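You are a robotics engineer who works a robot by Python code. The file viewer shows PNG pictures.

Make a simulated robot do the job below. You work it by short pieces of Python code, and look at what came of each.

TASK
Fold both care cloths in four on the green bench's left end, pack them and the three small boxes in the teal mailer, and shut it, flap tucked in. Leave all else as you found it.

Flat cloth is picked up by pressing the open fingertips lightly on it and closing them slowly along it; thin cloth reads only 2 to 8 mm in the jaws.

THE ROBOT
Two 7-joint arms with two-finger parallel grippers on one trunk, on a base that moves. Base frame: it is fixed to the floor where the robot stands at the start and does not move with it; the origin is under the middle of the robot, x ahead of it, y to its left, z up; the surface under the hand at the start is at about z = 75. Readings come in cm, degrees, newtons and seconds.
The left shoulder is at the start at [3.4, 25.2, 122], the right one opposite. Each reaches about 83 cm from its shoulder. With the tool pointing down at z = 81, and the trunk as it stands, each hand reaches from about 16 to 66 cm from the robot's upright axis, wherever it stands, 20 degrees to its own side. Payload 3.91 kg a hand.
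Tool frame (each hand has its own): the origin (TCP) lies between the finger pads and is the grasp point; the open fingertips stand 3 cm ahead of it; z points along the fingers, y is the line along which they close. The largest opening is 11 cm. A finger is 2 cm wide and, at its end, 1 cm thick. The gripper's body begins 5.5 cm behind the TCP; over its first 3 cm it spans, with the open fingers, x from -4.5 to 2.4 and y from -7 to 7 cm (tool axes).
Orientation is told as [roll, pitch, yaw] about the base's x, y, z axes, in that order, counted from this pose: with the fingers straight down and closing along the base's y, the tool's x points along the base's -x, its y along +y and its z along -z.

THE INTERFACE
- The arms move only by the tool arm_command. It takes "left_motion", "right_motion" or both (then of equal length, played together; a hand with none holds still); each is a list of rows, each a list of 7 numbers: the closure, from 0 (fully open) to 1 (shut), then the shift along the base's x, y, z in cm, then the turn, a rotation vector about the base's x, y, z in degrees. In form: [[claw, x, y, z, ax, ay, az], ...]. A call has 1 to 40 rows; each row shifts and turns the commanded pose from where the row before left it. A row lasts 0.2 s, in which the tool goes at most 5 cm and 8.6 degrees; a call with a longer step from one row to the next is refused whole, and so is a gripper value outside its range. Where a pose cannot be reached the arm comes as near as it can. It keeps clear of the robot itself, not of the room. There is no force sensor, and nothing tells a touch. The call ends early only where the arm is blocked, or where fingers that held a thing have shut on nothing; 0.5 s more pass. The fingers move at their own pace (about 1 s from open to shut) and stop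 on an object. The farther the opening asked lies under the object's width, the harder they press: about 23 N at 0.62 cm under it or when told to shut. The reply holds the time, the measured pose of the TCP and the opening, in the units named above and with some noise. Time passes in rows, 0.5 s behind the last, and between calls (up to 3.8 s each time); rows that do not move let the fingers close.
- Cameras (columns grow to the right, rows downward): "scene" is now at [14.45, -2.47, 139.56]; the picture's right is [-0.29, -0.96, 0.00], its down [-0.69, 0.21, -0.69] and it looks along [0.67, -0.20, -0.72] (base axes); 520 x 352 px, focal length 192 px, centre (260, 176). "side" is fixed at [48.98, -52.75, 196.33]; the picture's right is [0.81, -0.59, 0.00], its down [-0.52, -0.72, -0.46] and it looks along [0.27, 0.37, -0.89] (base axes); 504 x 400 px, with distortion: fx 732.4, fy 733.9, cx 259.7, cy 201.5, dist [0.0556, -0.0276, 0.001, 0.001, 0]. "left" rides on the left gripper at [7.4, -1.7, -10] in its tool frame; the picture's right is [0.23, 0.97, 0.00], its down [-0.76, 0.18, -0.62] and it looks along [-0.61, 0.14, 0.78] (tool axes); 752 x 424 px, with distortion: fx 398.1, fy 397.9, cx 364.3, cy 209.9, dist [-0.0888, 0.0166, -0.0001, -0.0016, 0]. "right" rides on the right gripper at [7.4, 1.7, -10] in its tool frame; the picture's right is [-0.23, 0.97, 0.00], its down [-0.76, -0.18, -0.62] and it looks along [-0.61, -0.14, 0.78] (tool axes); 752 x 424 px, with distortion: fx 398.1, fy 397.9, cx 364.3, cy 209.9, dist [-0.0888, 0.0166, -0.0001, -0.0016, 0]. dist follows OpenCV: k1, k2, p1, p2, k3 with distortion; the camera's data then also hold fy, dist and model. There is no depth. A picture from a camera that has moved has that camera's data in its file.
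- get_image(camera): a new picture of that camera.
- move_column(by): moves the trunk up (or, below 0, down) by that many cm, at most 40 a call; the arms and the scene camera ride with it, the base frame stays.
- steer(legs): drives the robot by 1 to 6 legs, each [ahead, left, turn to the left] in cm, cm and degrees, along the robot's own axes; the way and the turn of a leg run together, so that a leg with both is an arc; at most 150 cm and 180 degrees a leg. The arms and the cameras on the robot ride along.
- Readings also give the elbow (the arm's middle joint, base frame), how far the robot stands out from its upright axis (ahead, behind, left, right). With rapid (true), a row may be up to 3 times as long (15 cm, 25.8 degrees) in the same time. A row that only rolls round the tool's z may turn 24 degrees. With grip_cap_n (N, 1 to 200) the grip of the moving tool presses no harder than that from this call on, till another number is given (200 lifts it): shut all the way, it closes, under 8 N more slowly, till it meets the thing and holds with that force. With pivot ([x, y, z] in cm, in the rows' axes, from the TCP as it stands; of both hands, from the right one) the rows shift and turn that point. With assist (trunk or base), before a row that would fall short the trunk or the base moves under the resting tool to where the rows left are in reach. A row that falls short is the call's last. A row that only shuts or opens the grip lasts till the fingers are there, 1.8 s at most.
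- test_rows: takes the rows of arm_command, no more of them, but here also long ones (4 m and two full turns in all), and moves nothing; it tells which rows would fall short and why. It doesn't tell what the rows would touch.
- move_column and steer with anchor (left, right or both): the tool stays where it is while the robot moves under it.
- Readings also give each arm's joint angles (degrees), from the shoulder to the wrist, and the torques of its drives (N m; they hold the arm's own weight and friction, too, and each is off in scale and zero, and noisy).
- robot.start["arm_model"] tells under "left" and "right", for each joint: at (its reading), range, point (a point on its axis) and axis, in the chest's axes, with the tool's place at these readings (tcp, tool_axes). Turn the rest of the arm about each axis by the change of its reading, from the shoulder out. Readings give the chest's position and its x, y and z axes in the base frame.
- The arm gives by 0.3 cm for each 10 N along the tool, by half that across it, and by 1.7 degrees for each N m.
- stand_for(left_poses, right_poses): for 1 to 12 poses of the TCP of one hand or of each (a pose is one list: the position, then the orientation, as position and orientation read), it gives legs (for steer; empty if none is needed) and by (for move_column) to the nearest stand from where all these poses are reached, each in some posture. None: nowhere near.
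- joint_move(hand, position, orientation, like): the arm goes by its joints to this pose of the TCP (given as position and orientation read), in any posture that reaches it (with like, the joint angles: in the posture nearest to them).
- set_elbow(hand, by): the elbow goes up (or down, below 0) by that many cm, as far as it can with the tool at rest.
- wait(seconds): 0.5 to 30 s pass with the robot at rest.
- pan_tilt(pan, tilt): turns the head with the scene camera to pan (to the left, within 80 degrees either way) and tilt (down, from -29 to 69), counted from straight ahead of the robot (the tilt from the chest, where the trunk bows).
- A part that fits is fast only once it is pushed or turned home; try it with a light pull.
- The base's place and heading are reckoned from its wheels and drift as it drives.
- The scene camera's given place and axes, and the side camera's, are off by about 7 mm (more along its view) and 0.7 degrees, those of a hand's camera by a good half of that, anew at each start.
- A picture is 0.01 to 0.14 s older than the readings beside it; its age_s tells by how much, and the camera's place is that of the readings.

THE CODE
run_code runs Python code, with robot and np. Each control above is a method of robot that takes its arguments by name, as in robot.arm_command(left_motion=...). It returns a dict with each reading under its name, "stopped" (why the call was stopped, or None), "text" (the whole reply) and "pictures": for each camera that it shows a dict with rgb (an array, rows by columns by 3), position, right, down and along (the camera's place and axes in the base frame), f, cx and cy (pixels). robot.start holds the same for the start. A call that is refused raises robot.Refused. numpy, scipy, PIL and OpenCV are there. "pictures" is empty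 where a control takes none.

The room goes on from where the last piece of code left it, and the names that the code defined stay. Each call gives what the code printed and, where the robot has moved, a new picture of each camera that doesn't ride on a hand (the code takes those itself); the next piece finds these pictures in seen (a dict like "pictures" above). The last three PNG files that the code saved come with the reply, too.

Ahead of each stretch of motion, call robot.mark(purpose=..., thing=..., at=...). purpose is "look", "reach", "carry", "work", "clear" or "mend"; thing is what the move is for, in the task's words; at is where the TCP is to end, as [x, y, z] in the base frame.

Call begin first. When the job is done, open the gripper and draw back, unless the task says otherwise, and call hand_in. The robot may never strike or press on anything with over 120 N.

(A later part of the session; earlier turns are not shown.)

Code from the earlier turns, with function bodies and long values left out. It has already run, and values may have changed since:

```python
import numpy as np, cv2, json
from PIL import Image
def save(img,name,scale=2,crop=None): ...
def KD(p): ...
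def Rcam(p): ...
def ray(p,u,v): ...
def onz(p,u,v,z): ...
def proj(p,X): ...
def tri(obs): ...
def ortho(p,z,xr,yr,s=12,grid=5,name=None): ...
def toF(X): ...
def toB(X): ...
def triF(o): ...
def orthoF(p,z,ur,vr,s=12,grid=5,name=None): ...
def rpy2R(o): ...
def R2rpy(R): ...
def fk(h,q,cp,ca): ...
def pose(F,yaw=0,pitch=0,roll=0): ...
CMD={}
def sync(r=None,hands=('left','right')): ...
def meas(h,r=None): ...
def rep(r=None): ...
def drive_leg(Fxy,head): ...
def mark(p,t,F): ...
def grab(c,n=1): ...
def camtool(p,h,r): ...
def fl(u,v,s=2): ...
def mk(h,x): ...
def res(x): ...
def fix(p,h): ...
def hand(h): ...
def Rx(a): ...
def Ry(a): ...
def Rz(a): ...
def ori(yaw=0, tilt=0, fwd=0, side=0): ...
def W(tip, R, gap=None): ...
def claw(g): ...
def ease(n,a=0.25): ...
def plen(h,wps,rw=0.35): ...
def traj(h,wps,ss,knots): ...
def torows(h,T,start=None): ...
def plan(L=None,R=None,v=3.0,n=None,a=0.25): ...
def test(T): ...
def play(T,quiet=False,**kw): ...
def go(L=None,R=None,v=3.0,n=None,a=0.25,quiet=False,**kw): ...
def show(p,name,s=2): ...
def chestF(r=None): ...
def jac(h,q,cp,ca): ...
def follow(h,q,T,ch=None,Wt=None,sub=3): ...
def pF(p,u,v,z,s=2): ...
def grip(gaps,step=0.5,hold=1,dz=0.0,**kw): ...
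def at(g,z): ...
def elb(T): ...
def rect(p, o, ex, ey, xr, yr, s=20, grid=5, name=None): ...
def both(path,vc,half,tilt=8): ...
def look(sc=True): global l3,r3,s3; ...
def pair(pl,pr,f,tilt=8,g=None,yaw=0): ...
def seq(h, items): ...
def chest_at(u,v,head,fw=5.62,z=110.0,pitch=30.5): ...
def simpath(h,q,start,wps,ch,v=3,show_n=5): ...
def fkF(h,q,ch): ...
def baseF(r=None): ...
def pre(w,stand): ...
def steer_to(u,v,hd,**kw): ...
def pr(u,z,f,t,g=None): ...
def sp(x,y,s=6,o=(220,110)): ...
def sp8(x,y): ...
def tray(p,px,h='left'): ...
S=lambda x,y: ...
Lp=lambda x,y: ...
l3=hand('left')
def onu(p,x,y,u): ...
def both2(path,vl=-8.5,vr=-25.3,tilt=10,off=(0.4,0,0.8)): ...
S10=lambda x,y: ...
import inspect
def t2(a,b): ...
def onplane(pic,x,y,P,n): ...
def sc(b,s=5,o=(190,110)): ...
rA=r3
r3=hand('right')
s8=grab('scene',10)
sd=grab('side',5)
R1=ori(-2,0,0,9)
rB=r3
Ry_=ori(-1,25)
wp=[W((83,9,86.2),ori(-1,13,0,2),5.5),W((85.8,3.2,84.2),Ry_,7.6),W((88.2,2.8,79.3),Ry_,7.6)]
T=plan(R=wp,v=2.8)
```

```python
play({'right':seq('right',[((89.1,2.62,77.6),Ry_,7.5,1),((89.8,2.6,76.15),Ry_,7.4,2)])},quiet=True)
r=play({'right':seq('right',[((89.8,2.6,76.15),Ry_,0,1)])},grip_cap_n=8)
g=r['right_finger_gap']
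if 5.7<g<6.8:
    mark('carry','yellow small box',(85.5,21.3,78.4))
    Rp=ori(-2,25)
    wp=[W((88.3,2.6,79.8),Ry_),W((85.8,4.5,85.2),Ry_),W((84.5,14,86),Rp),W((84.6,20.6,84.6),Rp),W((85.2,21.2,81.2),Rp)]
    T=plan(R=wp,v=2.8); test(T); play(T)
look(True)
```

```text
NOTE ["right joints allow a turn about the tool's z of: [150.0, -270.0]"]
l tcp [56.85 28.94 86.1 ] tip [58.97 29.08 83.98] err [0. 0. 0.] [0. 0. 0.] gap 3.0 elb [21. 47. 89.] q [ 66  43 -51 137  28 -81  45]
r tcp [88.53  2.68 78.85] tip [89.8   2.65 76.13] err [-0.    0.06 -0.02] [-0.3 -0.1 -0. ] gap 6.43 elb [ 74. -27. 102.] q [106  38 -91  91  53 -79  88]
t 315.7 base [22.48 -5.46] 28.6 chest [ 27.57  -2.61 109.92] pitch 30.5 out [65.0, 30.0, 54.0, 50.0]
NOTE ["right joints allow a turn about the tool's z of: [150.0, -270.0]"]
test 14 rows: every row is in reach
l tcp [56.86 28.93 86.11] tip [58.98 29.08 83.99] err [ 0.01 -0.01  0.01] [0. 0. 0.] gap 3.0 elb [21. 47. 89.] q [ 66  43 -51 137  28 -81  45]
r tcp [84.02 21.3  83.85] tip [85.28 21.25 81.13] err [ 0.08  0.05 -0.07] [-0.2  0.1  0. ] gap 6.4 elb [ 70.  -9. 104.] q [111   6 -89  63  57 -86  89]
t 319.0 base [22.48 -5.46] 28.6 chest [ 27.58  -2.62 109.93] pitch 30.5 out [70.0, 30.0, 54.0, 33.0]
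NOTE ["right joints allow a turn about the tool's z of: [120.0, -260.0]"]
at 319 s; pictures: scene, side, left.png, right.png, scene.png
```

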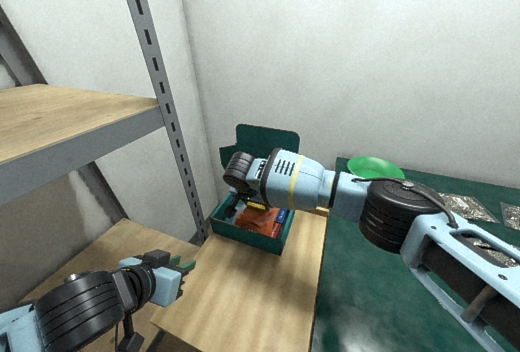

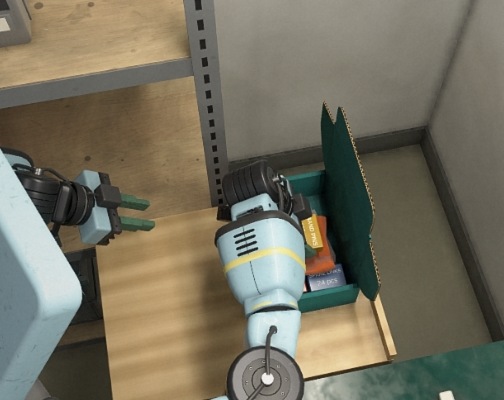

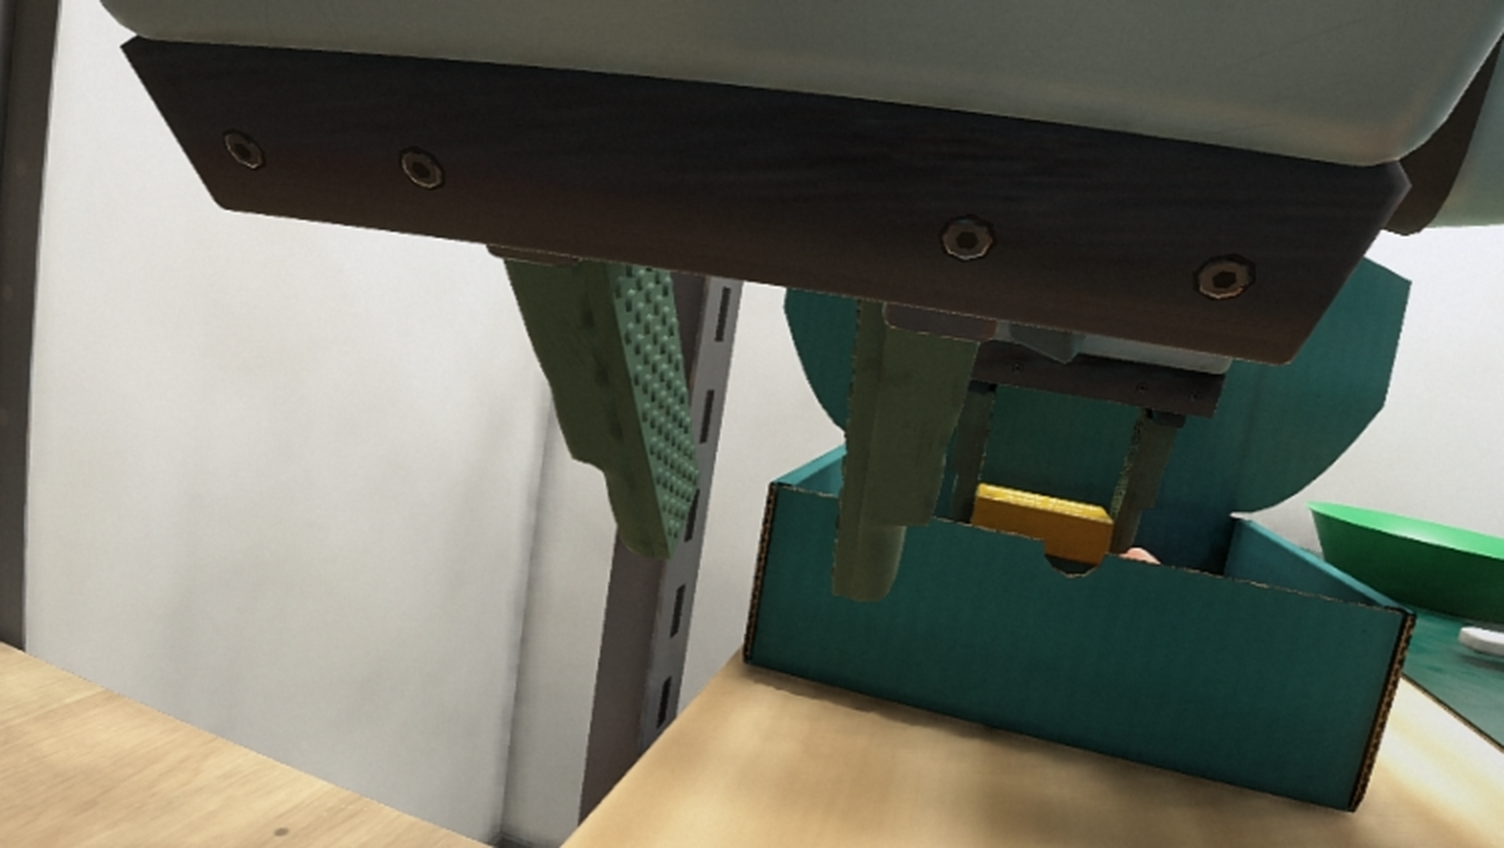

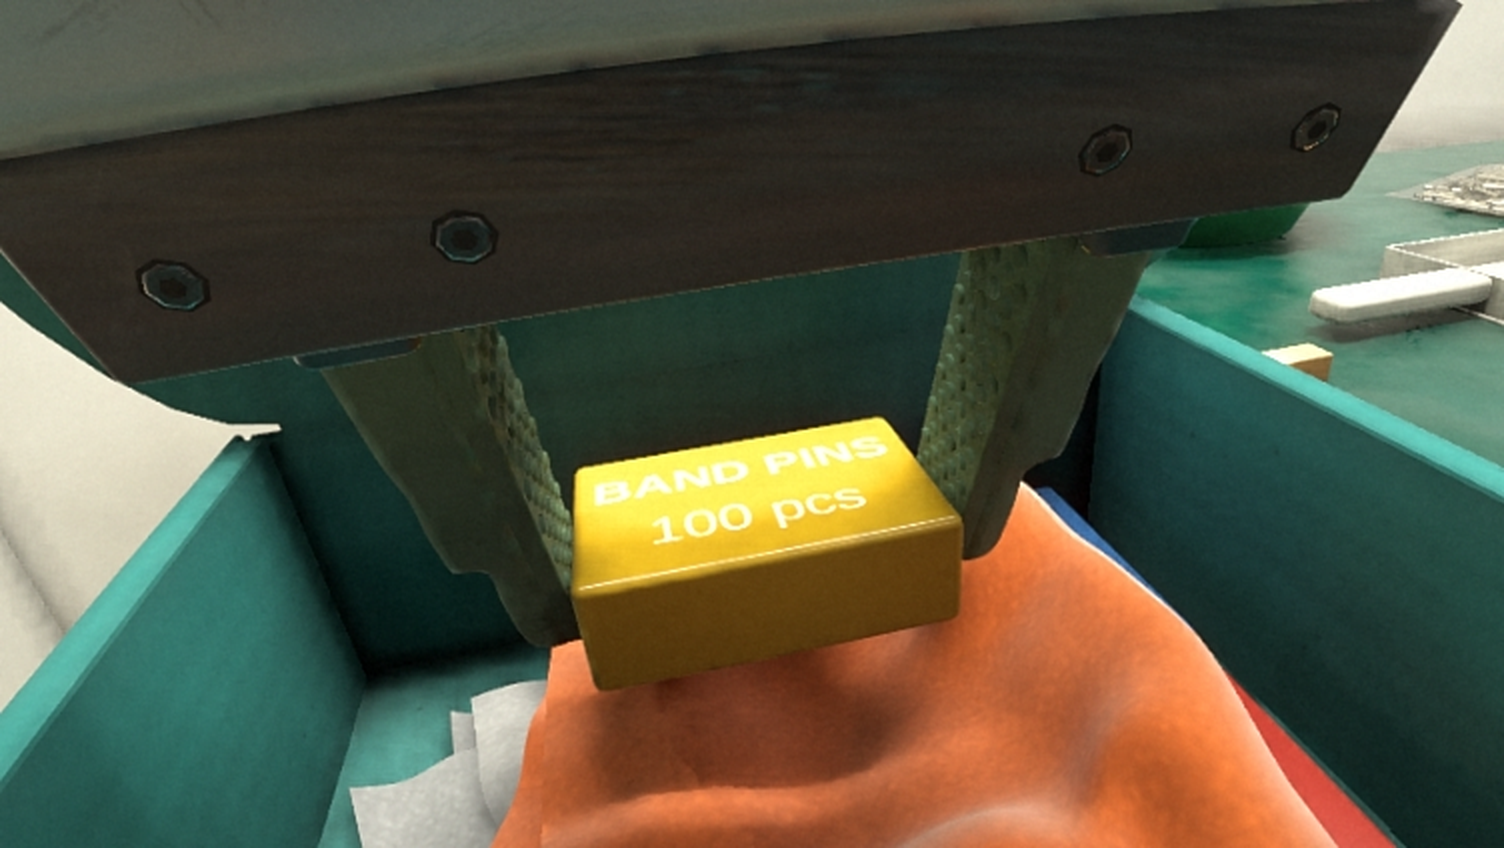

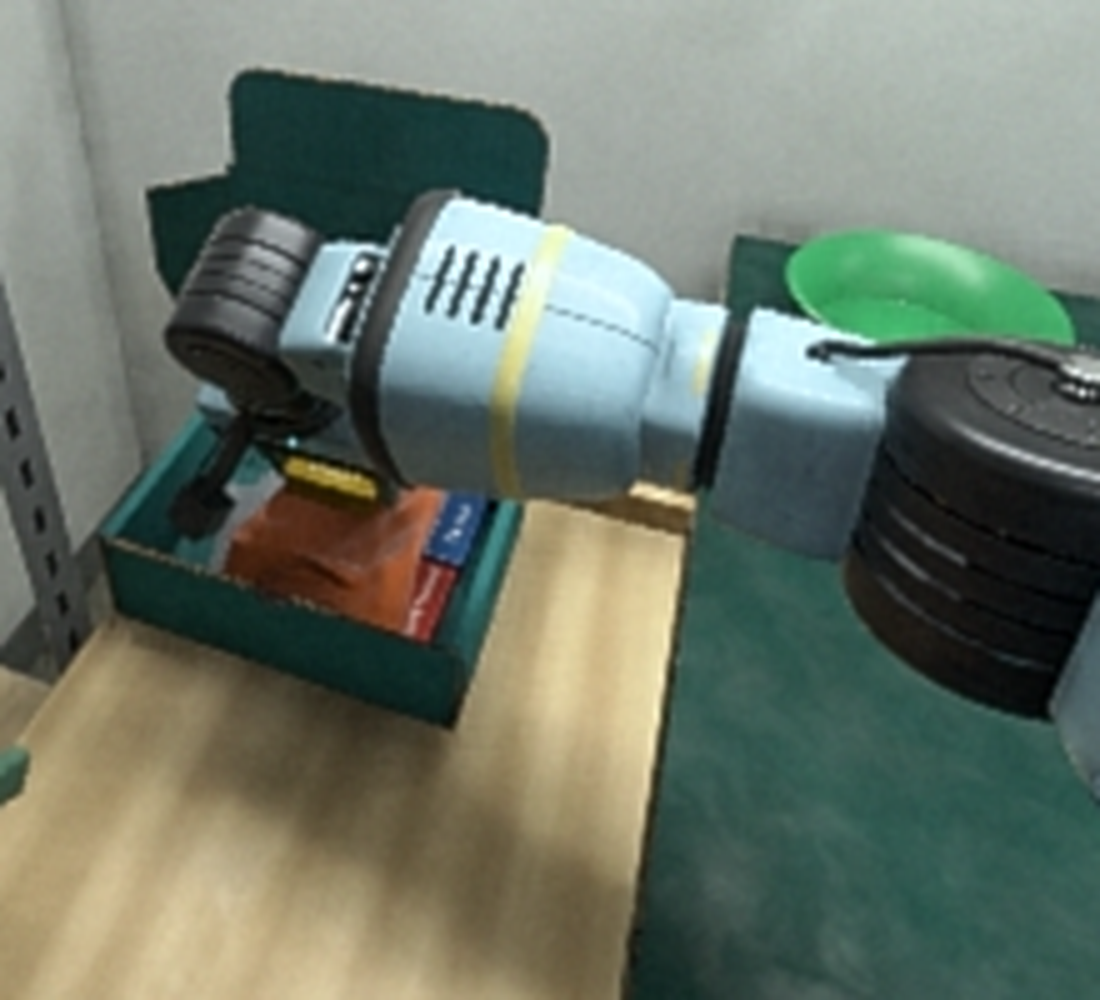

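```python
Rp=ori(-2,25)
play({'right':seq('right',[((85.3,21.7,79.4),Rp,None,2),((85.3,21.7,78.3),Rp,None,2)])})
mark('clear','yellow small box',(82.5,21,85.5))
play({'right':seq('right',[((85.3,21.8,78.35),Rp,7.4,1),((85.3,21.8,78.35),Rp,7.4,1),((84.6,21.8,80.6),Rp,7.4,2),((82.5,21,85.5),Rp,7.4,2)])})
look(True)
```

```text
l tcp [56.86 28.94 86.1 ] tip [58.98 29.08 83.98] err [0.01 0.   0.  ] [0. 0. 0.] gap 3.0 elb [21. 47. 89.] q [ 66  43 -51 137  28 -81  45]
r tcp [84.03 21.82 81.03] tip [85.29 21.76 78.31] err [-0.    0.07  0.01] [-0.2  0.1  0. ] gap 6.4 elb [ 70.  -8. 102.] q [109   4 -89  59  55 -83  89]
t 320.0 base [22.48 -5.46] 28.6 chest [ 27.58  -2.61 109.93] pitch 30.5 out [71.0, 30.0, 54.0, 32.0]
NOTE ["right joints allow a turn about the tool's z of: [120.0, -260.0]"]
l tcp [56.84 28.95 86.09] tip [58.96 29.09 83.97] err [-0.    0.01 -0.01] [0. 0. 0.] gap 3.0 elb [21. 47. 89.] q [ 66  43 -51 137  28 -81  45]
r tcp [81.27 21.11 88.18] tip [82.54 21.06 85.46] err [ 0.04  0.06 -0.04] [-0.2  0.1  0. ] gap 7.41 elb [ 71.  -9. 105.] q [114   8 -87  71  59 -92  93]
t 321.8 base [22.48 -5.46] 28.6 chest [ 27.59  -2.61 109.92] pitch 30.5 out [68.0, 30.0, 54.0, 34.0]
NOTE ["right joints allow a turn about the tool's z of: [120.0, -270.0]"]
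at 322 s; pictures: scene, side, left.png, right.png, scene.png
```

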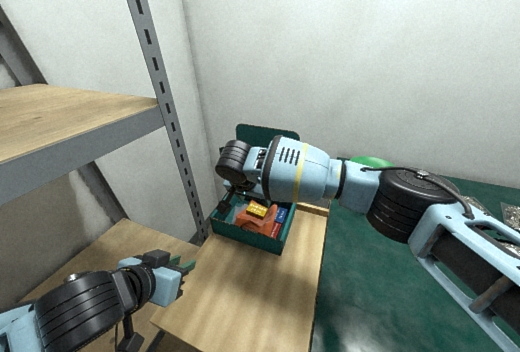

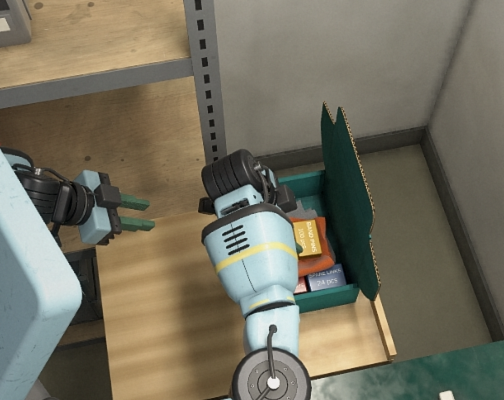

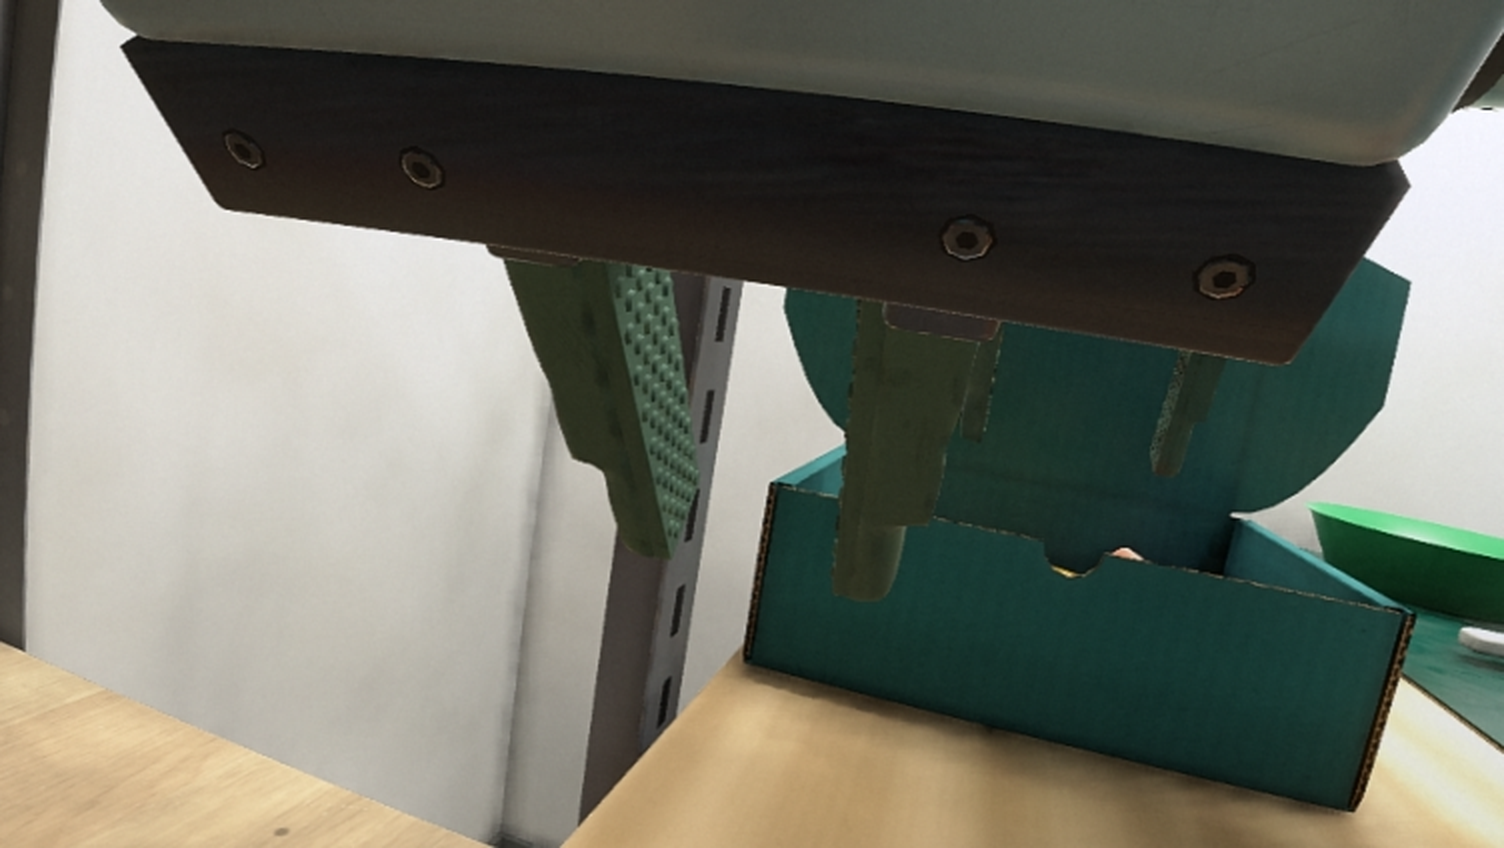

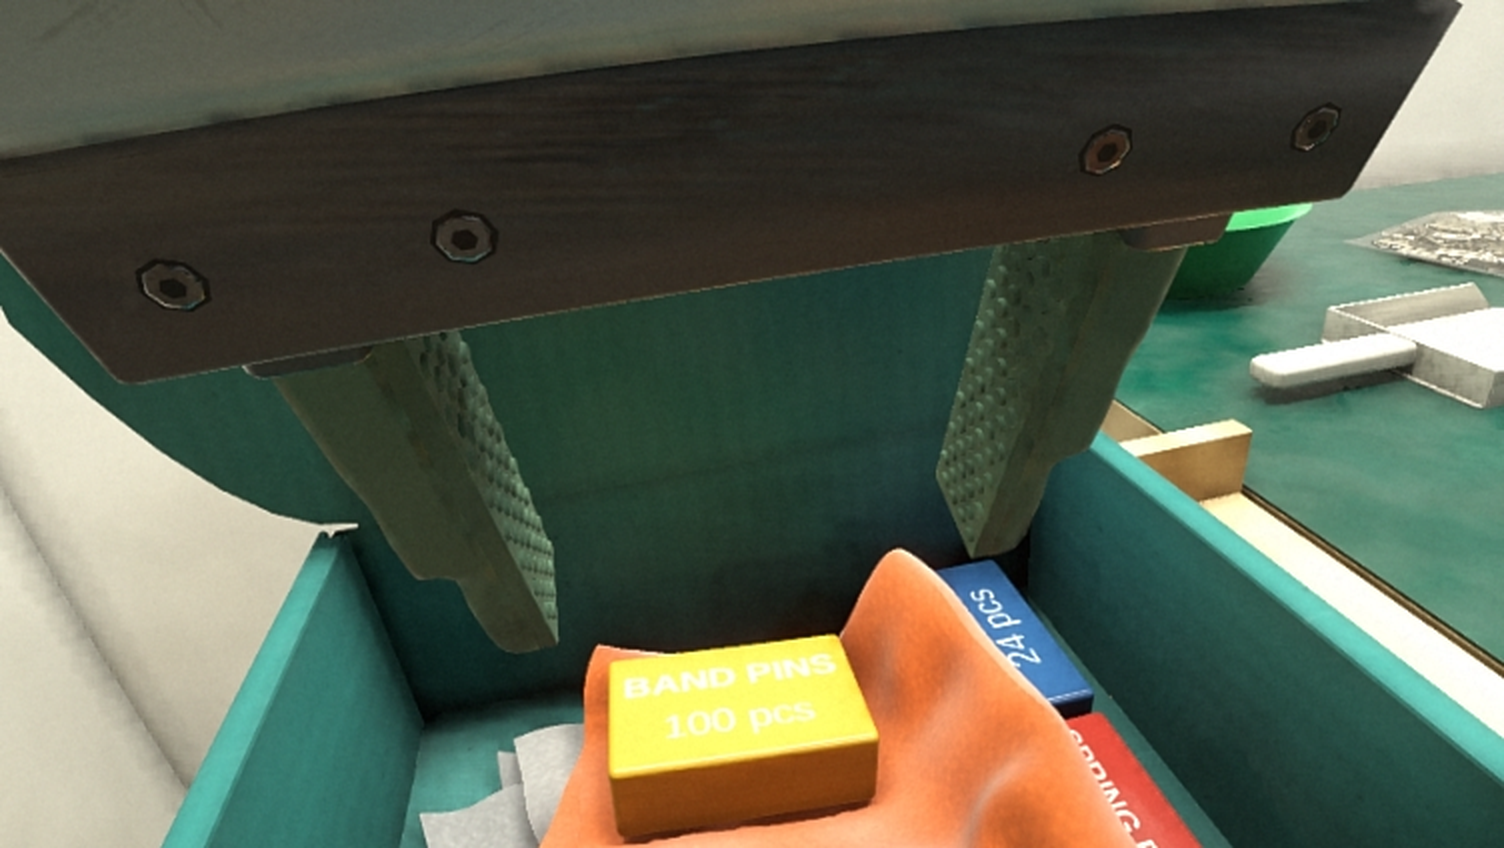

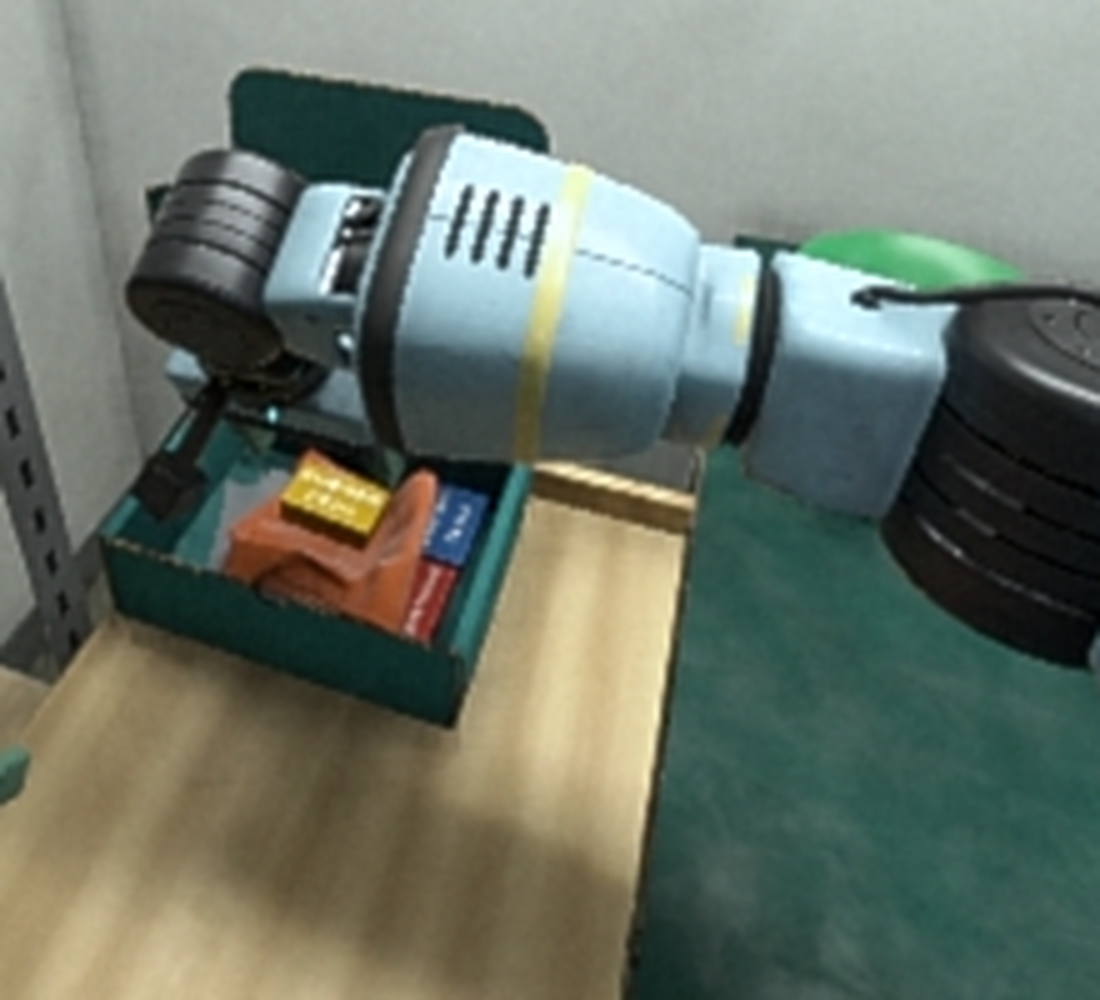

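```python
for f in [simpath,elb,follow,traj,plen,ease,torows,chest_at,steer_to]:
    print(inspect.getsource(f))
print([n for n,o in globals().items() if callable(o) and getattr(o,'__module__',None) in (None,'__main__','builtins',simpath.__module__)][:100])
s8=grab('scene',10); save(s8['rgb'],'scene.png',4,(60,0,340,300))
sd=grab('side',6); save(sd['rgb'],'side.png',4,(150,0,410,340))
```

```text
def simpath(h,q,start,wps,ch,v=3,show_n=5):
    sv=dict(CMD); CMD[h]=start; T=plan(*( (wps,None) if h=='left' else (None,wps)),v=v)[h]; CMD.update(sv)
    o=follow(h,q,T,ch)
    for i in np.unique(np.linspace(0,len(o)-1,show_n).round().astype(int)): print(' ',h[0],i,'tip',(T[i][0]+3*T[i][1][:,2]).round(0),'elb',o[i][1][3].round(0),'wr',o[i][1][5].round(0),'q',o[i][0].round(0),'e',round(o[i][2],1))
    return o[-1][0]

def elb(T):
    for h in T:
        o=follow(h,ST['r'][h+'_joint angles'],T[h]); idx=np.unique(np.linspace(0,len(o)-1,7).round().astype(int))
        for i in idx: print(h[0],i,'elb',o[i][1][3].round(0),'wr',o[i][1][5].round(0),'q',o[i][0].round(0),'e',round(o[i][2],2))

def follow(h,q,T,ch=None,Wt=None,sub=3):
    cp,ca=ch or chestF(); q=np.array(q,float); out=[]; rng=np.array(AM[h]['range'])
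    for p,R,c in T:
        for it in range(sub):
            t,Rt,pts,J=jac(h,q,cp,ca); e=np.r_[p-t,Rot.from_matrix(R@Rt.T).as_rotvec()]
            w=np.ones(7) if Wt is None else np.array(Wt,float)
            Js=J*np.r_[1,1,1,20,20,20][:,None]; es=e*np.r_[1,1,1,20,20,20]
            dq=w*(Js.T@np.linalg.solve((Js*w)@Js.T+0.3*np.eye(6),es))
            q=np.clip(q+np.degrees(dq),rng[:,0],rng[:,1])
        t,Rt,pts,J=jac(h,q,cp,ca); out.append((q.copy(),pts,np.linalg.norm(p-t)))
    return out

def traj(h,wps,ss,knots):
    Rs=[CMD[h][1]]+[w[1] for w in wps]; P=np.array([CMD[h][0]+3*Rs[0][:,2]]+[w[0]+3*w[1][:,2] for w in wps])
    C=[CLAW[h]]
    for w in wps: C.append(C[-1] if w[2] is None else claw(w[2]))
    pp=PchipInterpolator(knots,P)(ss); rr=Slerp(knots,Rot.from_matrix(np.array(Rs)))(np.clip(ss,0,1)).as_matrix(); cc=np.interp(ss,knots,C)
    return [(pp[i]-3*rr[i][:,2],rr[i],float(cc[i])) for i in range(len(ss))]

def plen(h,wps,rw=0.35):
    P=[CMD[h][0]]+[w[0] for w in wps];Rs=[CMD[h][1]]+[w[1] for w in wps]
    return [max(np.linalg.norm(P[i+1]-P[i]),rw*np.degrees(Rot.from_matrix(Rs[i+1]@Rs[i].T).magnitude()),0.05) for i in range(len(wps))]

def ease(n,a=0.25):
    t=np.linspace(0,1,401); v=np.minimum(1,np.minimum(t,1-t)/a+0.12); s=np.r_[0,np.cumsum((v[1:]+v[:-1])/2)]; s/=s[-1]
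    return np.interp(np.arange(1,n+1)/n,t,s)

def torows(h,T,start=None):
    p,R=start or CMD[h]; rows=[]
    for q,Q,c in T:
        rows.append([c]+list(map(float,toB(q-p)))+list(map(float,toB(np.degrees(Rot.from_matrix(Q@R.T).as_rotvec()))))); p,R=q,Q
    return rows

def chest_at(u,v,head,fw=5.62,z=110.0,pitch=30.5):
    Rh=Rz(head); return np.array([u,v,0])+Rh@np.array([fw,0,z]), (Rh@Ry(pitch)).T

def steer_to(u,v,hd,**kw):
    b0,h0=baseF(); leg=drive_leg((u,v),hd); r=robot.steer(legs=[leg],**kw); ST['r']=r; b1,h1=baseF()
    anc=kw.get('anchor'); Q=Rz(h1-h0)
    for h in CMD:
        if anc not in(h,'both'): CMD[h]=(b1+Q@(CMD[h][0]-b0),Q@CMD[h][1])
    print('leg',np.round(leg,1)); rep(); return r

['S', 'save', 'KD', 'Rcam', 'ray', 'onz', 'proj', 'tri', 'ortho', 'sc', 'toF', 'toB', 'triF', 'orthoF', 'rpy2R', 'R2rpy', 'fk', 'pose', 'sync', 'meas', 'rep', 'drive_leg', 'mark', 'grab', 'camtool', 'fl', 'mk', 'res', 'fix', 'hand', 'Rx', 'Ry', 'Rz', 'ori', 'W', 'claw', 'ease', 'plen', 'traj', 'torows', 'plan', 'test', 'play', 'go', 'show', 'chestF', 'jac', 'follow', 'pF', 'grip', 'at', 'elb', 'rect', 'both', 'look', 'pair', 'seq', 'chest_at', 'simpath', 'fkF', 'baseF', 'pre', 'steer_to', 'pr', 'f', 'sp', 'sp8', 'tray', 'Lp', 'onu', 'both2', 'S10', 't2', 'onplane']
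at 322 s; pictures: scene.png, side.png
```

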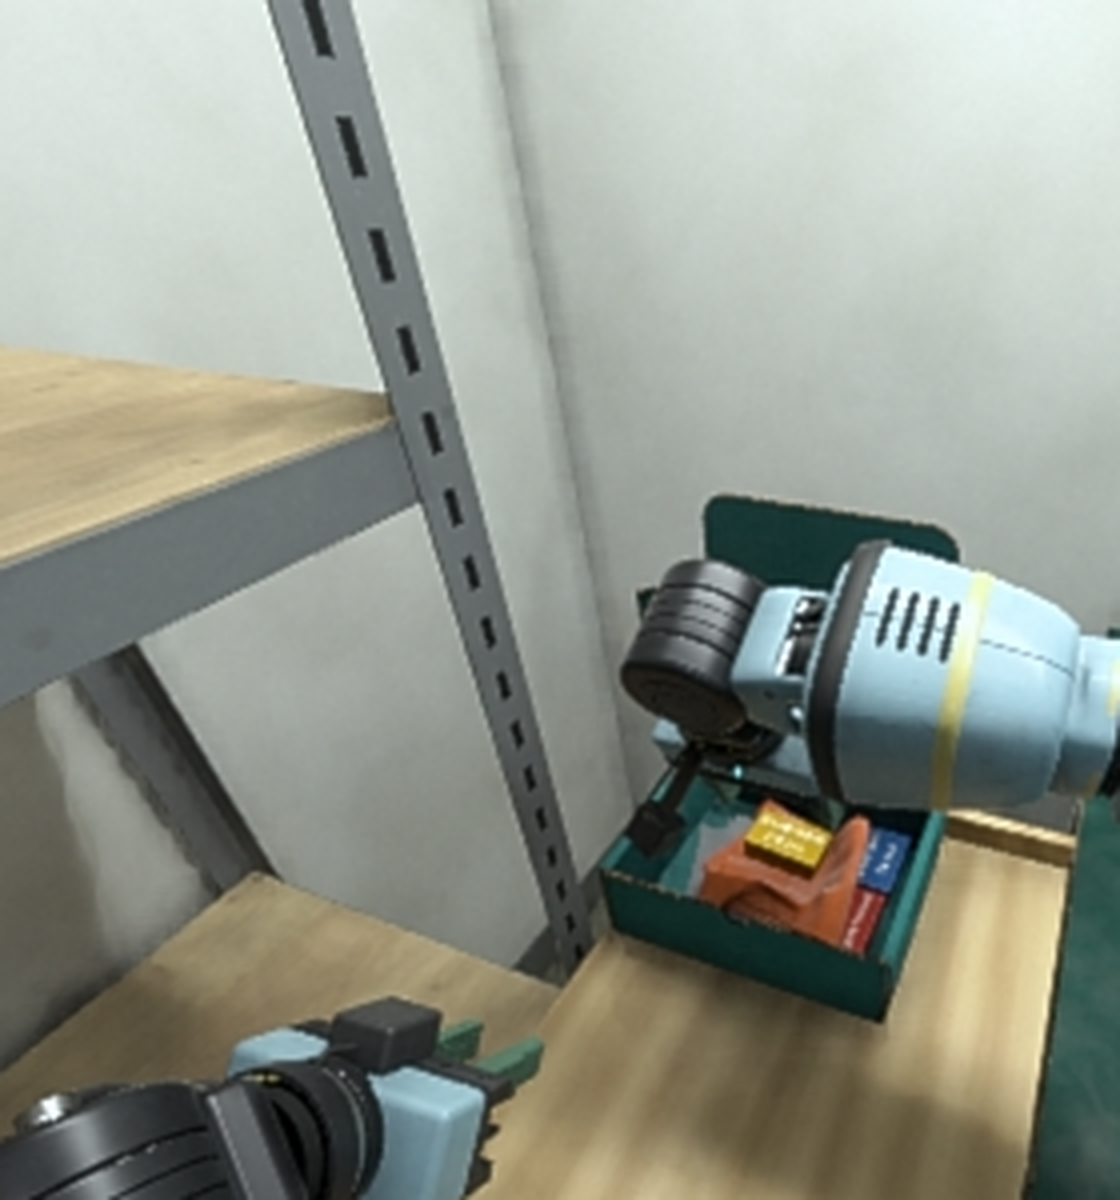

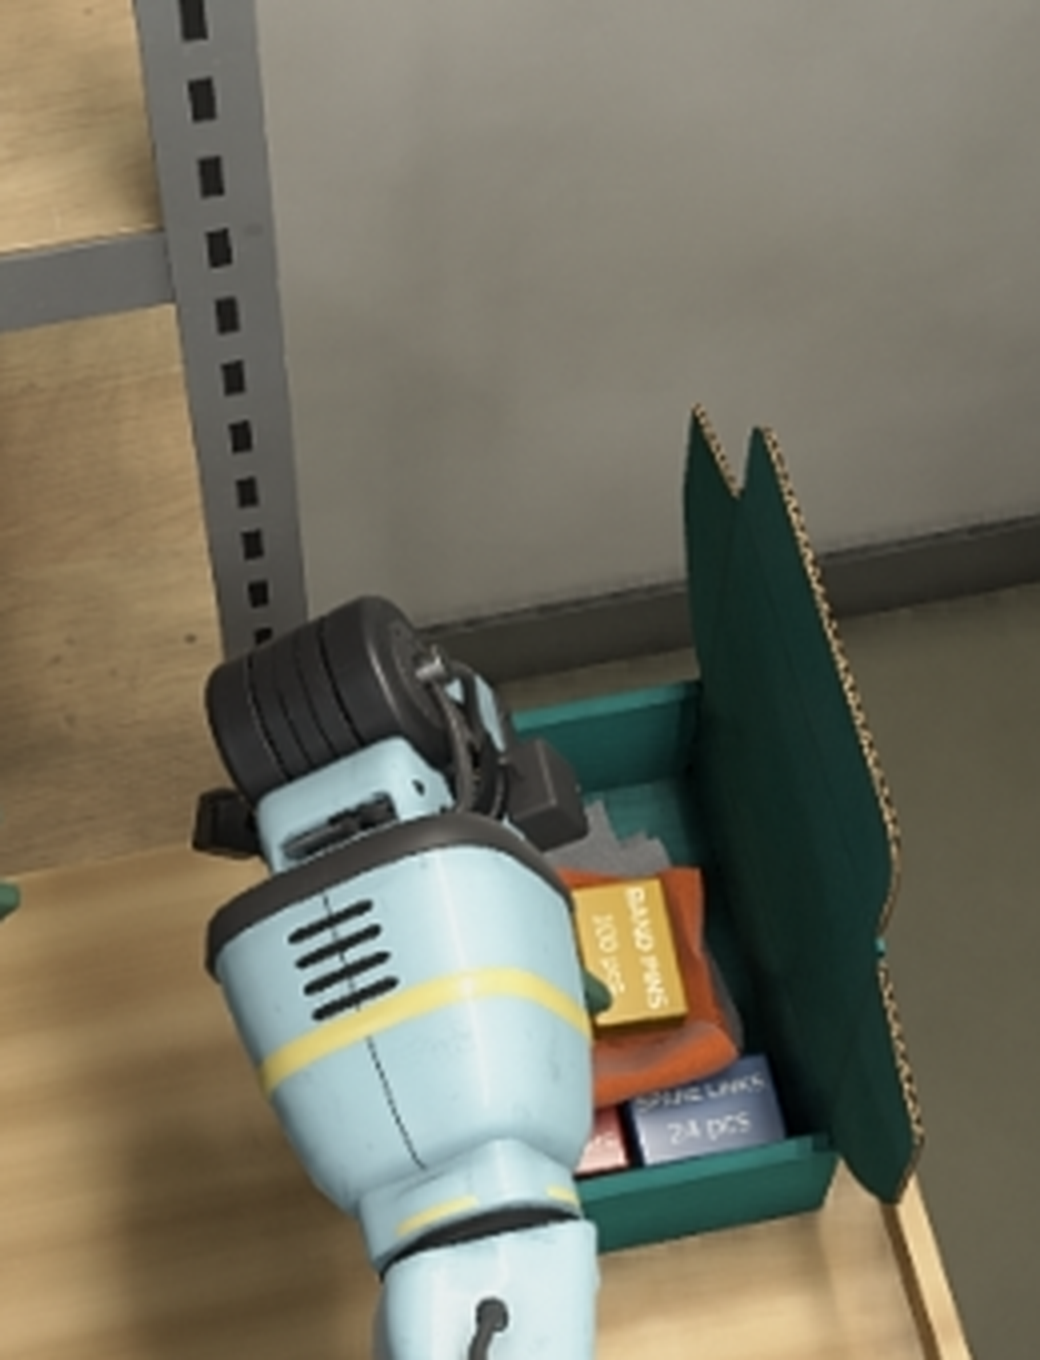

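```python
from scipy.optimize import least_squares
def prF(pic,X): return np.array(proj(pic,toB(np.array(X,float)))).ravel()[:2]
names=['hu','hv','yaw','D','Wo','H','z0','th','c','s1','w1','s2','w2','s3','slit']
x0=np.array([91.7,21,-1.9,17.5,23.2,82.2,75.0,90,10.3,14.3,5.5,8,5.3,17,10.0])
def mpts(x):
    hu,hv,yaw,D,Wo,H,z0,th,c,s1,w1,s2,w2,s3,sl=x[:15]; Q=Rz(yaw); O=np.array([hu,hv,H]); e=np.array([-np.cos(np.radians(th)),0,np.sin(np.radians(th))]); b=np.array([0,1,0])
    P={}
    for k,sg in(('L',1),('R',-1)):
        P['Ft'+k]=[-D,sg*Wo/2,0]; P['Fb'+k]=[-D,sg*Wo/2,z0-H]; P['Bt'+k]=[-0.2,sg*Wo/2,0]
        P['Et'+k]=s1*e+sg*(c+w1)*b; P['Ek'+k]=s2*e+sg*(c+w2)*b; P['Ec'+k]=s3*e+sg*c*b; P['Sl'+k]=0.15*e+sg*sl*b
    return {k:O+Q@np.array(v,float) for k,v in P.items()}
OB=[]
for k,q in dict(FtL=(772,483),FtR=(1414,611),FbR=(1353,812),FbL=(745,660),EtR=(1411,281),EkR=(1385,405),EkL=(785,302),SlR=(1231,515)).items(): OB.append(('l',l3,k,fl(*q)))
for k,q in dict(FtL=(103,538),FtR=(463,660),FbR=(453,727),EtL=(147,191),EkL=(157,270),EcL=(228,174),EcR=(548,232),EtR=(651,291),EkR=(634,376),SlR=(525,442)).items(): OB.append(('s',s8,k,sp(*q,5,(190,110))))
for k,q in dict(EtL=(697,407),EcL=(738,495),EcR=(880,950),EtR=(920,1145),EkR=(898,1203),BtR=(835,1150)).items(): OB.append(('d',sd,k,sp(*q,4,(150,0))))
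for k,q in dict(FtL=(232,189),FtR=(256.5,307)).items(): OB.append(('d',sd,k,q))
OB+= [('r',r3,'SlL',fl(357,527)),('r',r3,'BtL',fl(320,533)),('r',rA,'SlL',fl(215,396)),('r',rA,'BtL',fl(182,402)),('r',rB,'SlL',fl(162,460)),('r',rB,'BtL',fl(131,468))]
off={'l':15,'s':18,'d':21}
def resid(x):
    P=mpts(x); o=[]
    for c,pic,k,q in OB:
        d=x[off[c]:off[c]+3] if c in off else 0
        o+=list((prF(pic,P[k]+d)-q)/(1.5 if c in 'lr' else 0.6))
    for k,v in dict(FtL=(74.6,32.93,82.2),FtR=(73.91,9.7,82.2),BtR=(91.35,9.38,82.2)).items(): o+=list((P[k]-v)/0.2)
    o+=list(x[15:18]/0.5)+list(x[18:]/1.2)+[(x[6]-75.05)/0.15]
    return np.array(o)
sol=least_squares(resid,np.r_[x0,np.zeros(9)]); X=sol.x
print({n:round(v,2) for n,v in zip(names,X)},X[15:].round(2),'rms',np.sqrt(np.mean(sol.fun**2)).round(2))
print({k:v.round(1) for k,v in mpts(X).items()})
dS=X[18:21]; dD=X[21:24]; dL=X[15:18]
Pm=mpts(X); nl=np.cross(Pm['EtL']-Pm['SlL'],Pm['SlR']-Pm['SlL']); nl/=np.linalg.norm(nl)
for q in [(300,75),(500,104),(230,120),(547,170),(232,165),(541,220),(245,72),(232,90),(530,108),(547,130),(180,315),(205,345),(225,362),(600,408),(560,435)]:
    print(q,(onplane(s8,*sp(*q,5,(190,110)),Pm['SlL']+dS,nl)-dS).round(1))
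# post: slots on its right face, beam
for a,b in [((432,433),(219,248)),((452,508),(229,315))]:
    pass
print('post right edge',[ (onplane(s8,*sp(*q,4,(60,0)),np.array([0,v,0])+dS,np.array([0,1,0]))-dS).round(1) for q in [(352,0),(580,930),(268,0),(548,930),(400,420),(420,500),(0,570),(0,705)] for v in (35.5,)])
print('side',[ (onplane(sd,*sp(*q,4,(150,0)),np.array([0,v,0])+dD,np.array([0,1,0]))-dD).round(1) for q in [(258,0),(308,620),(135,0),(225,650),(165,232),(175,300),(0,258),(0,335)] for v in (35.5,)])
print('left',[ (onplane(l3,*fl(*q),np.array([0,v,0])+dL,np.array([0,1,0]))-dL).round(1) for q in [(743,282),(675,720),(708,278),(641,770)] for v in (35.5,)])
```

```text
{'hu': np.float64(91.82), 'hv': np.float64(20.88), 'yaw': np.float64(-0.93), 'D': np.float64(17.53), 'Wo': np.float64(22.86), 'H': np.float64(82.42), 'z0': np.float64(75.07), 'th': np.float64(88.9), 'c': np.float64(10.23), 's1': np.float64(14.04), 'w1': np.float64(6.49), 's2': np.float64(7.6), 'w2': np.float64(6.47), 's3': np.float64(16.9), 'slit': np.float64(10.49)} [-0.31 -0.45 -0.66  0.38  0.4  -0.    0.32  1.15 -1.1 ] rms 0.99
{'FtL': array([74.5, 32.6, 82.4]), 'FbL': array([74.5, 32.6, 75.1]), 'BtL': array([91.8, 32.3, 82.4]), 'EtL': array([91.8, 37.6, 96.5]), 'EkL': array([91.9, 37.6, 90. ]), 'EcL': array([91.7, 31.1, 99.3]), 'SlL': array([92. , 31.4, 82.6]), 'FtR': array([74.1,  9.7, 82.4]), 'FbR': array([74.1,  9.7, 75.1]), 'BtR': array([91.4,  9.5, 82.4]), 'EtR': array([91.3,  4.2, 96.5]), 'EkR': array([91.4,  4.2, 90. ]), 'EcR': array([91.3, 10.7, 99.3]), 'SlR': array([91.6, 10.4, 82.6])}
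(300, 75) [ 91.4  25.9 106.4]
(500, 104) [ 91.3  14.  106.4]
(230, 120) [ 91.6  30.8 102.8]
(547, 170) [ 91.3  11.1 103. ]
(232, 165) [91.7 30.9 99.7]
(541, 220) [91.3 11.1 99.9]
(245, 72) [ 91.5  29.5 106. ]
(232, 90) [ 91.5  30.5 104.8]
(530, 108) [ 91.2  12.4 106.5]
(547, 130) [ 91.2  11.4 105.4]
(180, 315) [92.  36.4 86.4]
(205, 345) [92.  34.6 84.1]
(225, 362) [92.  33.1 83. ]
(600, 408) [91.5  5.8 87.2]
(560, 435) [91.6  8.  84.1]
post right edge [array([ 74.8,  35.5, 131.7]), array([73.7, 35.5, 74.6]), array([ 70.8,  35.5, 131.3]), array([70.5, 35.5, 78.4]), array([ 71. ,  35.5, 116.4]), array([ 70.8,  35.5, 112.5]), array([ 54.2,  35.5, 116.2]), array([ 52.1,  35.5, 112.3])]
side [array([ 74.4,  35.5, 126.7]), array([74.5, 35.5, 89. ]), array([ 70.6,  35.5, 127.6]), array([70.8, 35.5, 87.9]), array([ 70.6,  35.5, 116.3]), array([ 70.6,  35.5, 112.5]), array([ 64.8,  35.5, 116.5]), array([ 64.2,  35.5, 112.3])]
left [array([75.9, 35.5, 90.1]), array([75.5, 35.5, 71.2]), array([71.5, 35.5, 89.8]), array([71.8, 35.5, 70.8])]
at 322 s; pictures: none, as the robot has not moved
```

```python
from matplotlib.path import Path as MPath
```

```text
Traceback (most recent call last):
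  File "code162", line 1, in <module>
    from matplotlib.path import Path as MPath
ModuleNotFoundError: No module named 'matplotlib'
at 322 s; pictures: none, as the robot has not moved
```

```python
MB=dict(O=np.array([91.8,20.9,82.4]),yaw=-1.0)
LL,FL_,CC=17.3,6.6,10.23
EAR=np.array([(0.3,0),(0.6,1.8),(1.7,3.1),(4.5,5.0),(7.6,6.5),(14.0,6.5),(16.9,0)])
FLAP=np.array([(0,-9.9),(4.8,-9.9),(6.1,-9.3),(6.6,-8.1),(6.6,8.1),(6.1,9.3),(4.8,9.9),(0,9.9)])
def lidax(th):
    Q=Rz(MB['yaw']); t=np.radians(th)
    return Q@np.array([-np.cos(t),0,np.sin(t)]),Q@np.array([0,1.,0]),Q@np.array([-np.sin(t),0,-np.cos(t)])   # along lid, left, inward normal
def earP(sg,th,ph,s,w):
    e,b,n=lidax(th); p=np.radians(ph); return MB['O']+s*e+sg*CC*b+w*(sg*np.cos(p)*b+np.sin(p)*n)
def flapP(th,al,r,y):
    e,b,n=lidax(th); a=np.radians(al); return MB['O']+LL*e+y*b+r*(np.cos(a)*e+np.sin(a)*n)
def panels(th,pl,pr_,al):
    e,b,n=lidax(th); O=MB['O']; Q=Rz(MB['yaw']); a=Q[:,0]; z=np.array([0,0,1.])
    P={'lid':np.array([O-CC*b,O+CC*b,O+CC*b+LL*e,O-CC*b+LL*e]),'earL':np.array([earP(1,th,pl,*q) for q in EAR]),'earR':np.array([earP(-1,th,pr_,*q) for q in EAR]),'flap':np.array([flapP(th,al,*q) for q in FLAP])}
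    P['front']=np.array([O-17.5*a-11.5*b,O-17.5*a+11.5*b,O-17.5*a+11.5*b-7.3*z,O-17.5*a-11.5*b-7.3*z])
    for k,sg in(('wallL',1),('wallR',-1)): P[k]=np.array([O+sg*10.5*b,O+sg*11.5*b,O+sg*11.5*b-17.5*a,O+sg*10.5*b-17.5*a])
    return P
def dpoly(Pts,V):
    n=np.cross(V[1]-V[0],V[-1]-V[0]); n/=np.linalg.norm(n); h=(Pts-V[0])@n; ins=np.ones(len(Pts),bool); d=np.full(len(Pts),1e9); c=V.mean(0)
    for i in range(len(V)):
        a,b=V[i],V[(i+1)%len(V)]; t=np.clip((Pts-a)@(b-a)/((b-a)@(b-a)),0,1); d=np.minimum(d,np.linalg.norm(Pts-a-t[:,None]*(b-a),axis=1))
        m=np.cross(n,b-a); m*=np.sign(m@(c-a)); ins&=((Pts-a)@m>=0)
    return np.where(ins,np.abs(h),d)
def boxpts(lo,hi,st=0.5):
    g=[np.linspace(l,h,max(2,int(np.ceil((h-l)/st))+1)) for l,h in zip(lo,hi)]; G=np.stack(np.meshgrid(*g,indexing='ij'),-1).reshape(-1,3)
    return G[((G==np.array(lo))|(G==np.array(hi))).any(1)]
from functools import lru_cache
@lru_cache(None)
def handm(h,g):
    sy=-1 if h=='left' else 1; H={}
    for k,s in(('f+',1),('f-',-1)):
        H[k]=np.r_[boxpts((-1,g/2,0.1),(1,g/2+1,3),0.25),boxpts((-1,g/2,-5.5),(1,g/2+1.45,0.1),0.35)]*[1,s,1]
    H['body']=np.r_[boxpts((-4.5,-5.9,-11),(2.4,5.9,-5.5),0.7),boxpts((-5.5,-3.5,-16),(4,3.5,-11),1)]
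    H['cam']=np.r_[boxpts((5.6,sy*1.7-2.2,-13),(10,sy*1.7+2.2,-8.6),0.7),boxpts((3,sy*1.7-1,-16),(8,sy*1.7+1,-13),1)]
    return H
def dbox(P,lo,hi): return np.linalg.norm(np.maximum(0,np.maximum(np.array(lo)-P,P-np.array(hi))),axis=1)
POST=((70.7,35.5,0),(74.7,39.5,200)); BEAM=((0,35.5,112.3),(74,80,116.4))
def clear(h,p,R,g,st,parts=None):
    Pn=panels(*st); out={}
    for k,Q in handm(h,round(g,1)).items():
        if parts and k not in parts: continue
        Xp=p+Q@R.T
        for m,V in Pn.items(): out[k,m]=dpoly(Xp,V).min()-0.12
        out[k,'post']=dbox(Xp,*POST).min(); out[k,'table']=Xp[:,2].min()-75
    return out
def worst(o,n=4,skip=()): return [(k,round(float(v),1)) for k,v in sorted(o.items(),key=lambda t:t[1]) if k not in skip][:n]
def armclear(pts):
    s,e,w=pts[1],pts[3],pts[5]; d=(e-w)/np.linalg.norm(e-w)
    S_=[(w,5),(w+7*d,6.3),(w+11*d,6.0),(w+16*d,5),(w+22*d,5),(e,7)]+[(e+(s-e)*t,6.5) for t in(0.25,0.5)]
    C=np.array([c for c,r in S_]); r=np.array([r for c,r in S_])
    return (dbox(C,*POST)-r).min().round(1),(dbox(C,*BEAM)-r).min().round(1)
def aim(be,ga,ro):  # fingers pitched down by be, yawed left by ga; camera rolled from below toward the right by ro
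    be,ga,ro=np.radians([be,ga,ro]); d=np.array([np.cos(be)*np.cos(ga),np.cos(be)*np.sin(ga),-np.sin(be)]); rt=np.array([np.sin(ga),-np.cos(ga),0]); dn=np.cross(d,rt)
    x=np.cos(ro)*dn+np.sin(ro)*rt; return np.c_[x,np.cross(d,x),d]
print(aim(45,0,0).round(2),CMD['left'][1].round(2))
def hooktip(R,th,ph,w=4.4,over=1.9,gapx=0.0):
    C=earP(1,th,ph,16.9-w*2.9/6.5,w); e=earP(1,th,ph,14,6.5)-earP(1,th,ph,16.9,0); d=R[:,2]
    n=np.cross(d,e); n/=np.linalg.norm(n)
    e_,b,nn=lidax(th); t=-np.sin(np.radians(ph))*b+np.cos(np.radians(ph))*nn
    if n@t>0: n=-n
    return C+n*(abs(n@R[:,0])*1.0+abs(n@R[:,1])*1.05+0.1+gapx)+over*d, -(n@t)
for be in (28,35,42):
  for ga in (28,34):
    for ro in (45,70,90):
        R=aim(be,ga,ro); m=[]
        for ph in (0,20,45,90,130):
            tip,eff=hooktip(R,89,ph); o=clear('left',tip-3*R[:,2],R,0.1,(89,ph,0,0)); m.append(worst(o,1,[('f+','earL'),('f-','earL')])[0])
        tip,eff=hooktip(R,89,0); w=tip-22*R[:,2]
        print(be,ga,ro,'tip',tip.round(1),'wr',w.round(1),'dist',np.linalg.norm(w-[17,20.3,109]).round(1),'eff',eff.round(2),min(m,key=lambda t:t[1]))
```

```text
[[-0.71 -0.    0.71]
 [-0.    1.    0.  ]
 [-0.71  0.   -0.71]] [[-0.7  -0.07  0.71]
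 [-0.05  1.    0.05]
 [-0.71 -0.   -0.71]]
28 28 45 tip [93.8 36.9 97.8] wr [ 76.6  27.8 108.1] dist 60.1 eff 0.33 (('body', 'flap'), 0.5)
28 28 70 tip [93.8 36.9 97.8] wr [ 76.6  27.8 108.1] dist 60.1 eff 0.33 (('body', 'flap'), 0.5)
28 28 90 tip [93.7 36.8 97.6] wr [ 76.5  27.7 107.9] dist 60.0 eff 0.33 (('cam', 'flap'), 0.4)
28 34 45 tip [93.6 37.1 97.8] wr [ 77.5  26.2 108.1] dist 60.8 eff 0.31 (('body', 'flap'), -0.1)
28 34 70 tip [93.6 37.  97.8] wr [ 77.5  26.2 108.1] dist 60.8 eff 0.31 (('cam', 'flap'), 0.1)
28 34 90 tip [93.6 37.  97.6] wr [ 77.5  26.1 107.9] dist 60.8 eff 0.31 (('cam', 'flap'), -0.1)
35 28 45 tip [93.9 36.8 97.5] wr [ 78.   28.3 110.1] dist 61.5 eff 0.47 (('body', 'flap'), 0.1)
35 28 70 tip [93.8 36.8 97.5] wr [ 77.9  28.3 110.1] dist 61.5 eff 0.47 (('body', 'flap'), 0.5)
35 28 90 tip [93.7 36.7 97.3] wr [ 77.8  28.2 109.9] dist 61.3 eff 0.47 (('cam', 'flap'), -0.1)
35 34 45 tip [93.8 36.9 97.5] wr [ 78.8  26.9 110.1] dist 62.2 eff 0.46 (('body', 'flap'), -0.1)
35 34 70 tip [93.7 36.9 97.4] wr [ 78.8  26.8 110.1] dist 62.2 eff 0.46 (('cam', 'flap'), -0.1)
35 34 90 tip [93.6 36.8 97.2] wr [ 78.7  26.7 109.8] dist 62.0 eff 0.46 (('cam', 'flap'), -0.1)
42 28 45 tip [94.  36.7 97.2] wr [ 79.5  29.  111.9] dist 63.2 eff 0.6 (('body', 'flap'), -0.1)
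42 28 70 tip [93.9 36.6 97.1] wr [ 79.4  29.  111.8] dist 63.1 eff 0.6 (('cam', 'flap'), -0.1)
42 28 90 tip [93.7 36.6 96.9] wr [ 79.3  28.9 111.6] dist 62.9 eff 0.6 (('cam', 'flap'), -0.1)
42 34 45 tip [93.9 36.8 97.2] wr [ 80.3  27.7 111.9] dist 63.8 eff 0.6 (('body', 'flap'), -0.1)
42 34 70 tip [93.8 36.8 97.1] wr [ 80.2  27.6 111.8] dist 63.7 eff 0.6 (('cam', 'flap'), -0.1)
42 34 90 tip [93.7 36.7 97. ] wr [ 80.1  27.6 111.7] dist 63.6 eff 0.6 (('cam', 'flap'), -0.1)
at 322 s; pictures: none, as the robot has not moved
```

```python
p,R=meas('right')
for q in [(125,383),(1345,197)]:
    for x in (1.6,2.0,2.4): print(q,x,(R.T@(onplane(r3,*fl(*q),p+R[:,0]*x,R[:,0])-p)).round(2))
def overlay(pic,d,h,p,R,g,crop,s,name,extra=None):
    im=np.array(Image.fromarray(pic['rgb'][crop[1]:crop[3],crop[0]:crop[2]]).resize(((crop[2]-crop[0])*s,(crop[3]-crop[1])*s),Image.LANCZOS))
    import itertools
    for lo,hi,col in extra:
        C=np.array(list(itertools.product(*zip(lo,hi))))
        Q=[(prF(pic,p+R@c+d)-crop[:2]+0.5)*s for c in C]
        for i in range(8):
            for j in range(i):
                if (C[i]!=C[j]).sum()==1: cv2.line(im,tuple(Q[i].astype(int).tolist()),tuple(Q[j].astype(int).tolist()),col,1)
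    Image.fromarray(im).save(name)
import cv2
pl,Rl=meas('left')
ex=[((-2.2,-5.6,-10),(2.2,5.6,-5.5),(255,0,0)),((-4.5,-1.8,-10.5),(-2.2,1.8,-6.5),(255,255,0)),((-1,1.5,0),(1,2.5,3),(0,255,0)),((-1,-2.5,0),(1,-1.5,3),(0,255,0))]
overlay(sd,dD-dL*0,'left',pl,Rl,3,np.array([20,150,170,260]),8,'side.png',ex)
overlay(s8,dS,'left',pl,Rl,3,np.array([80,235,205,325]),9,'scene.png',ex)
```

```text
(125, 383) 1.6 [ 1.6   5.86 -4.89]
(125, 383) 2.0 [ 2.    5.53 -5.24]
(125, 383) 2.4 [ 2.4   5.2  -5.59]
(1345, 197) 1.6 [ 1.6  -6.26 -4.87]
(1345, 197) 2.0 [ 2.   -5.72 -5.22]
(1345, 197) 2.4 [ 2.4  -5.17 -5.57]
at 322 s; pictures: side.png, scene.png
```

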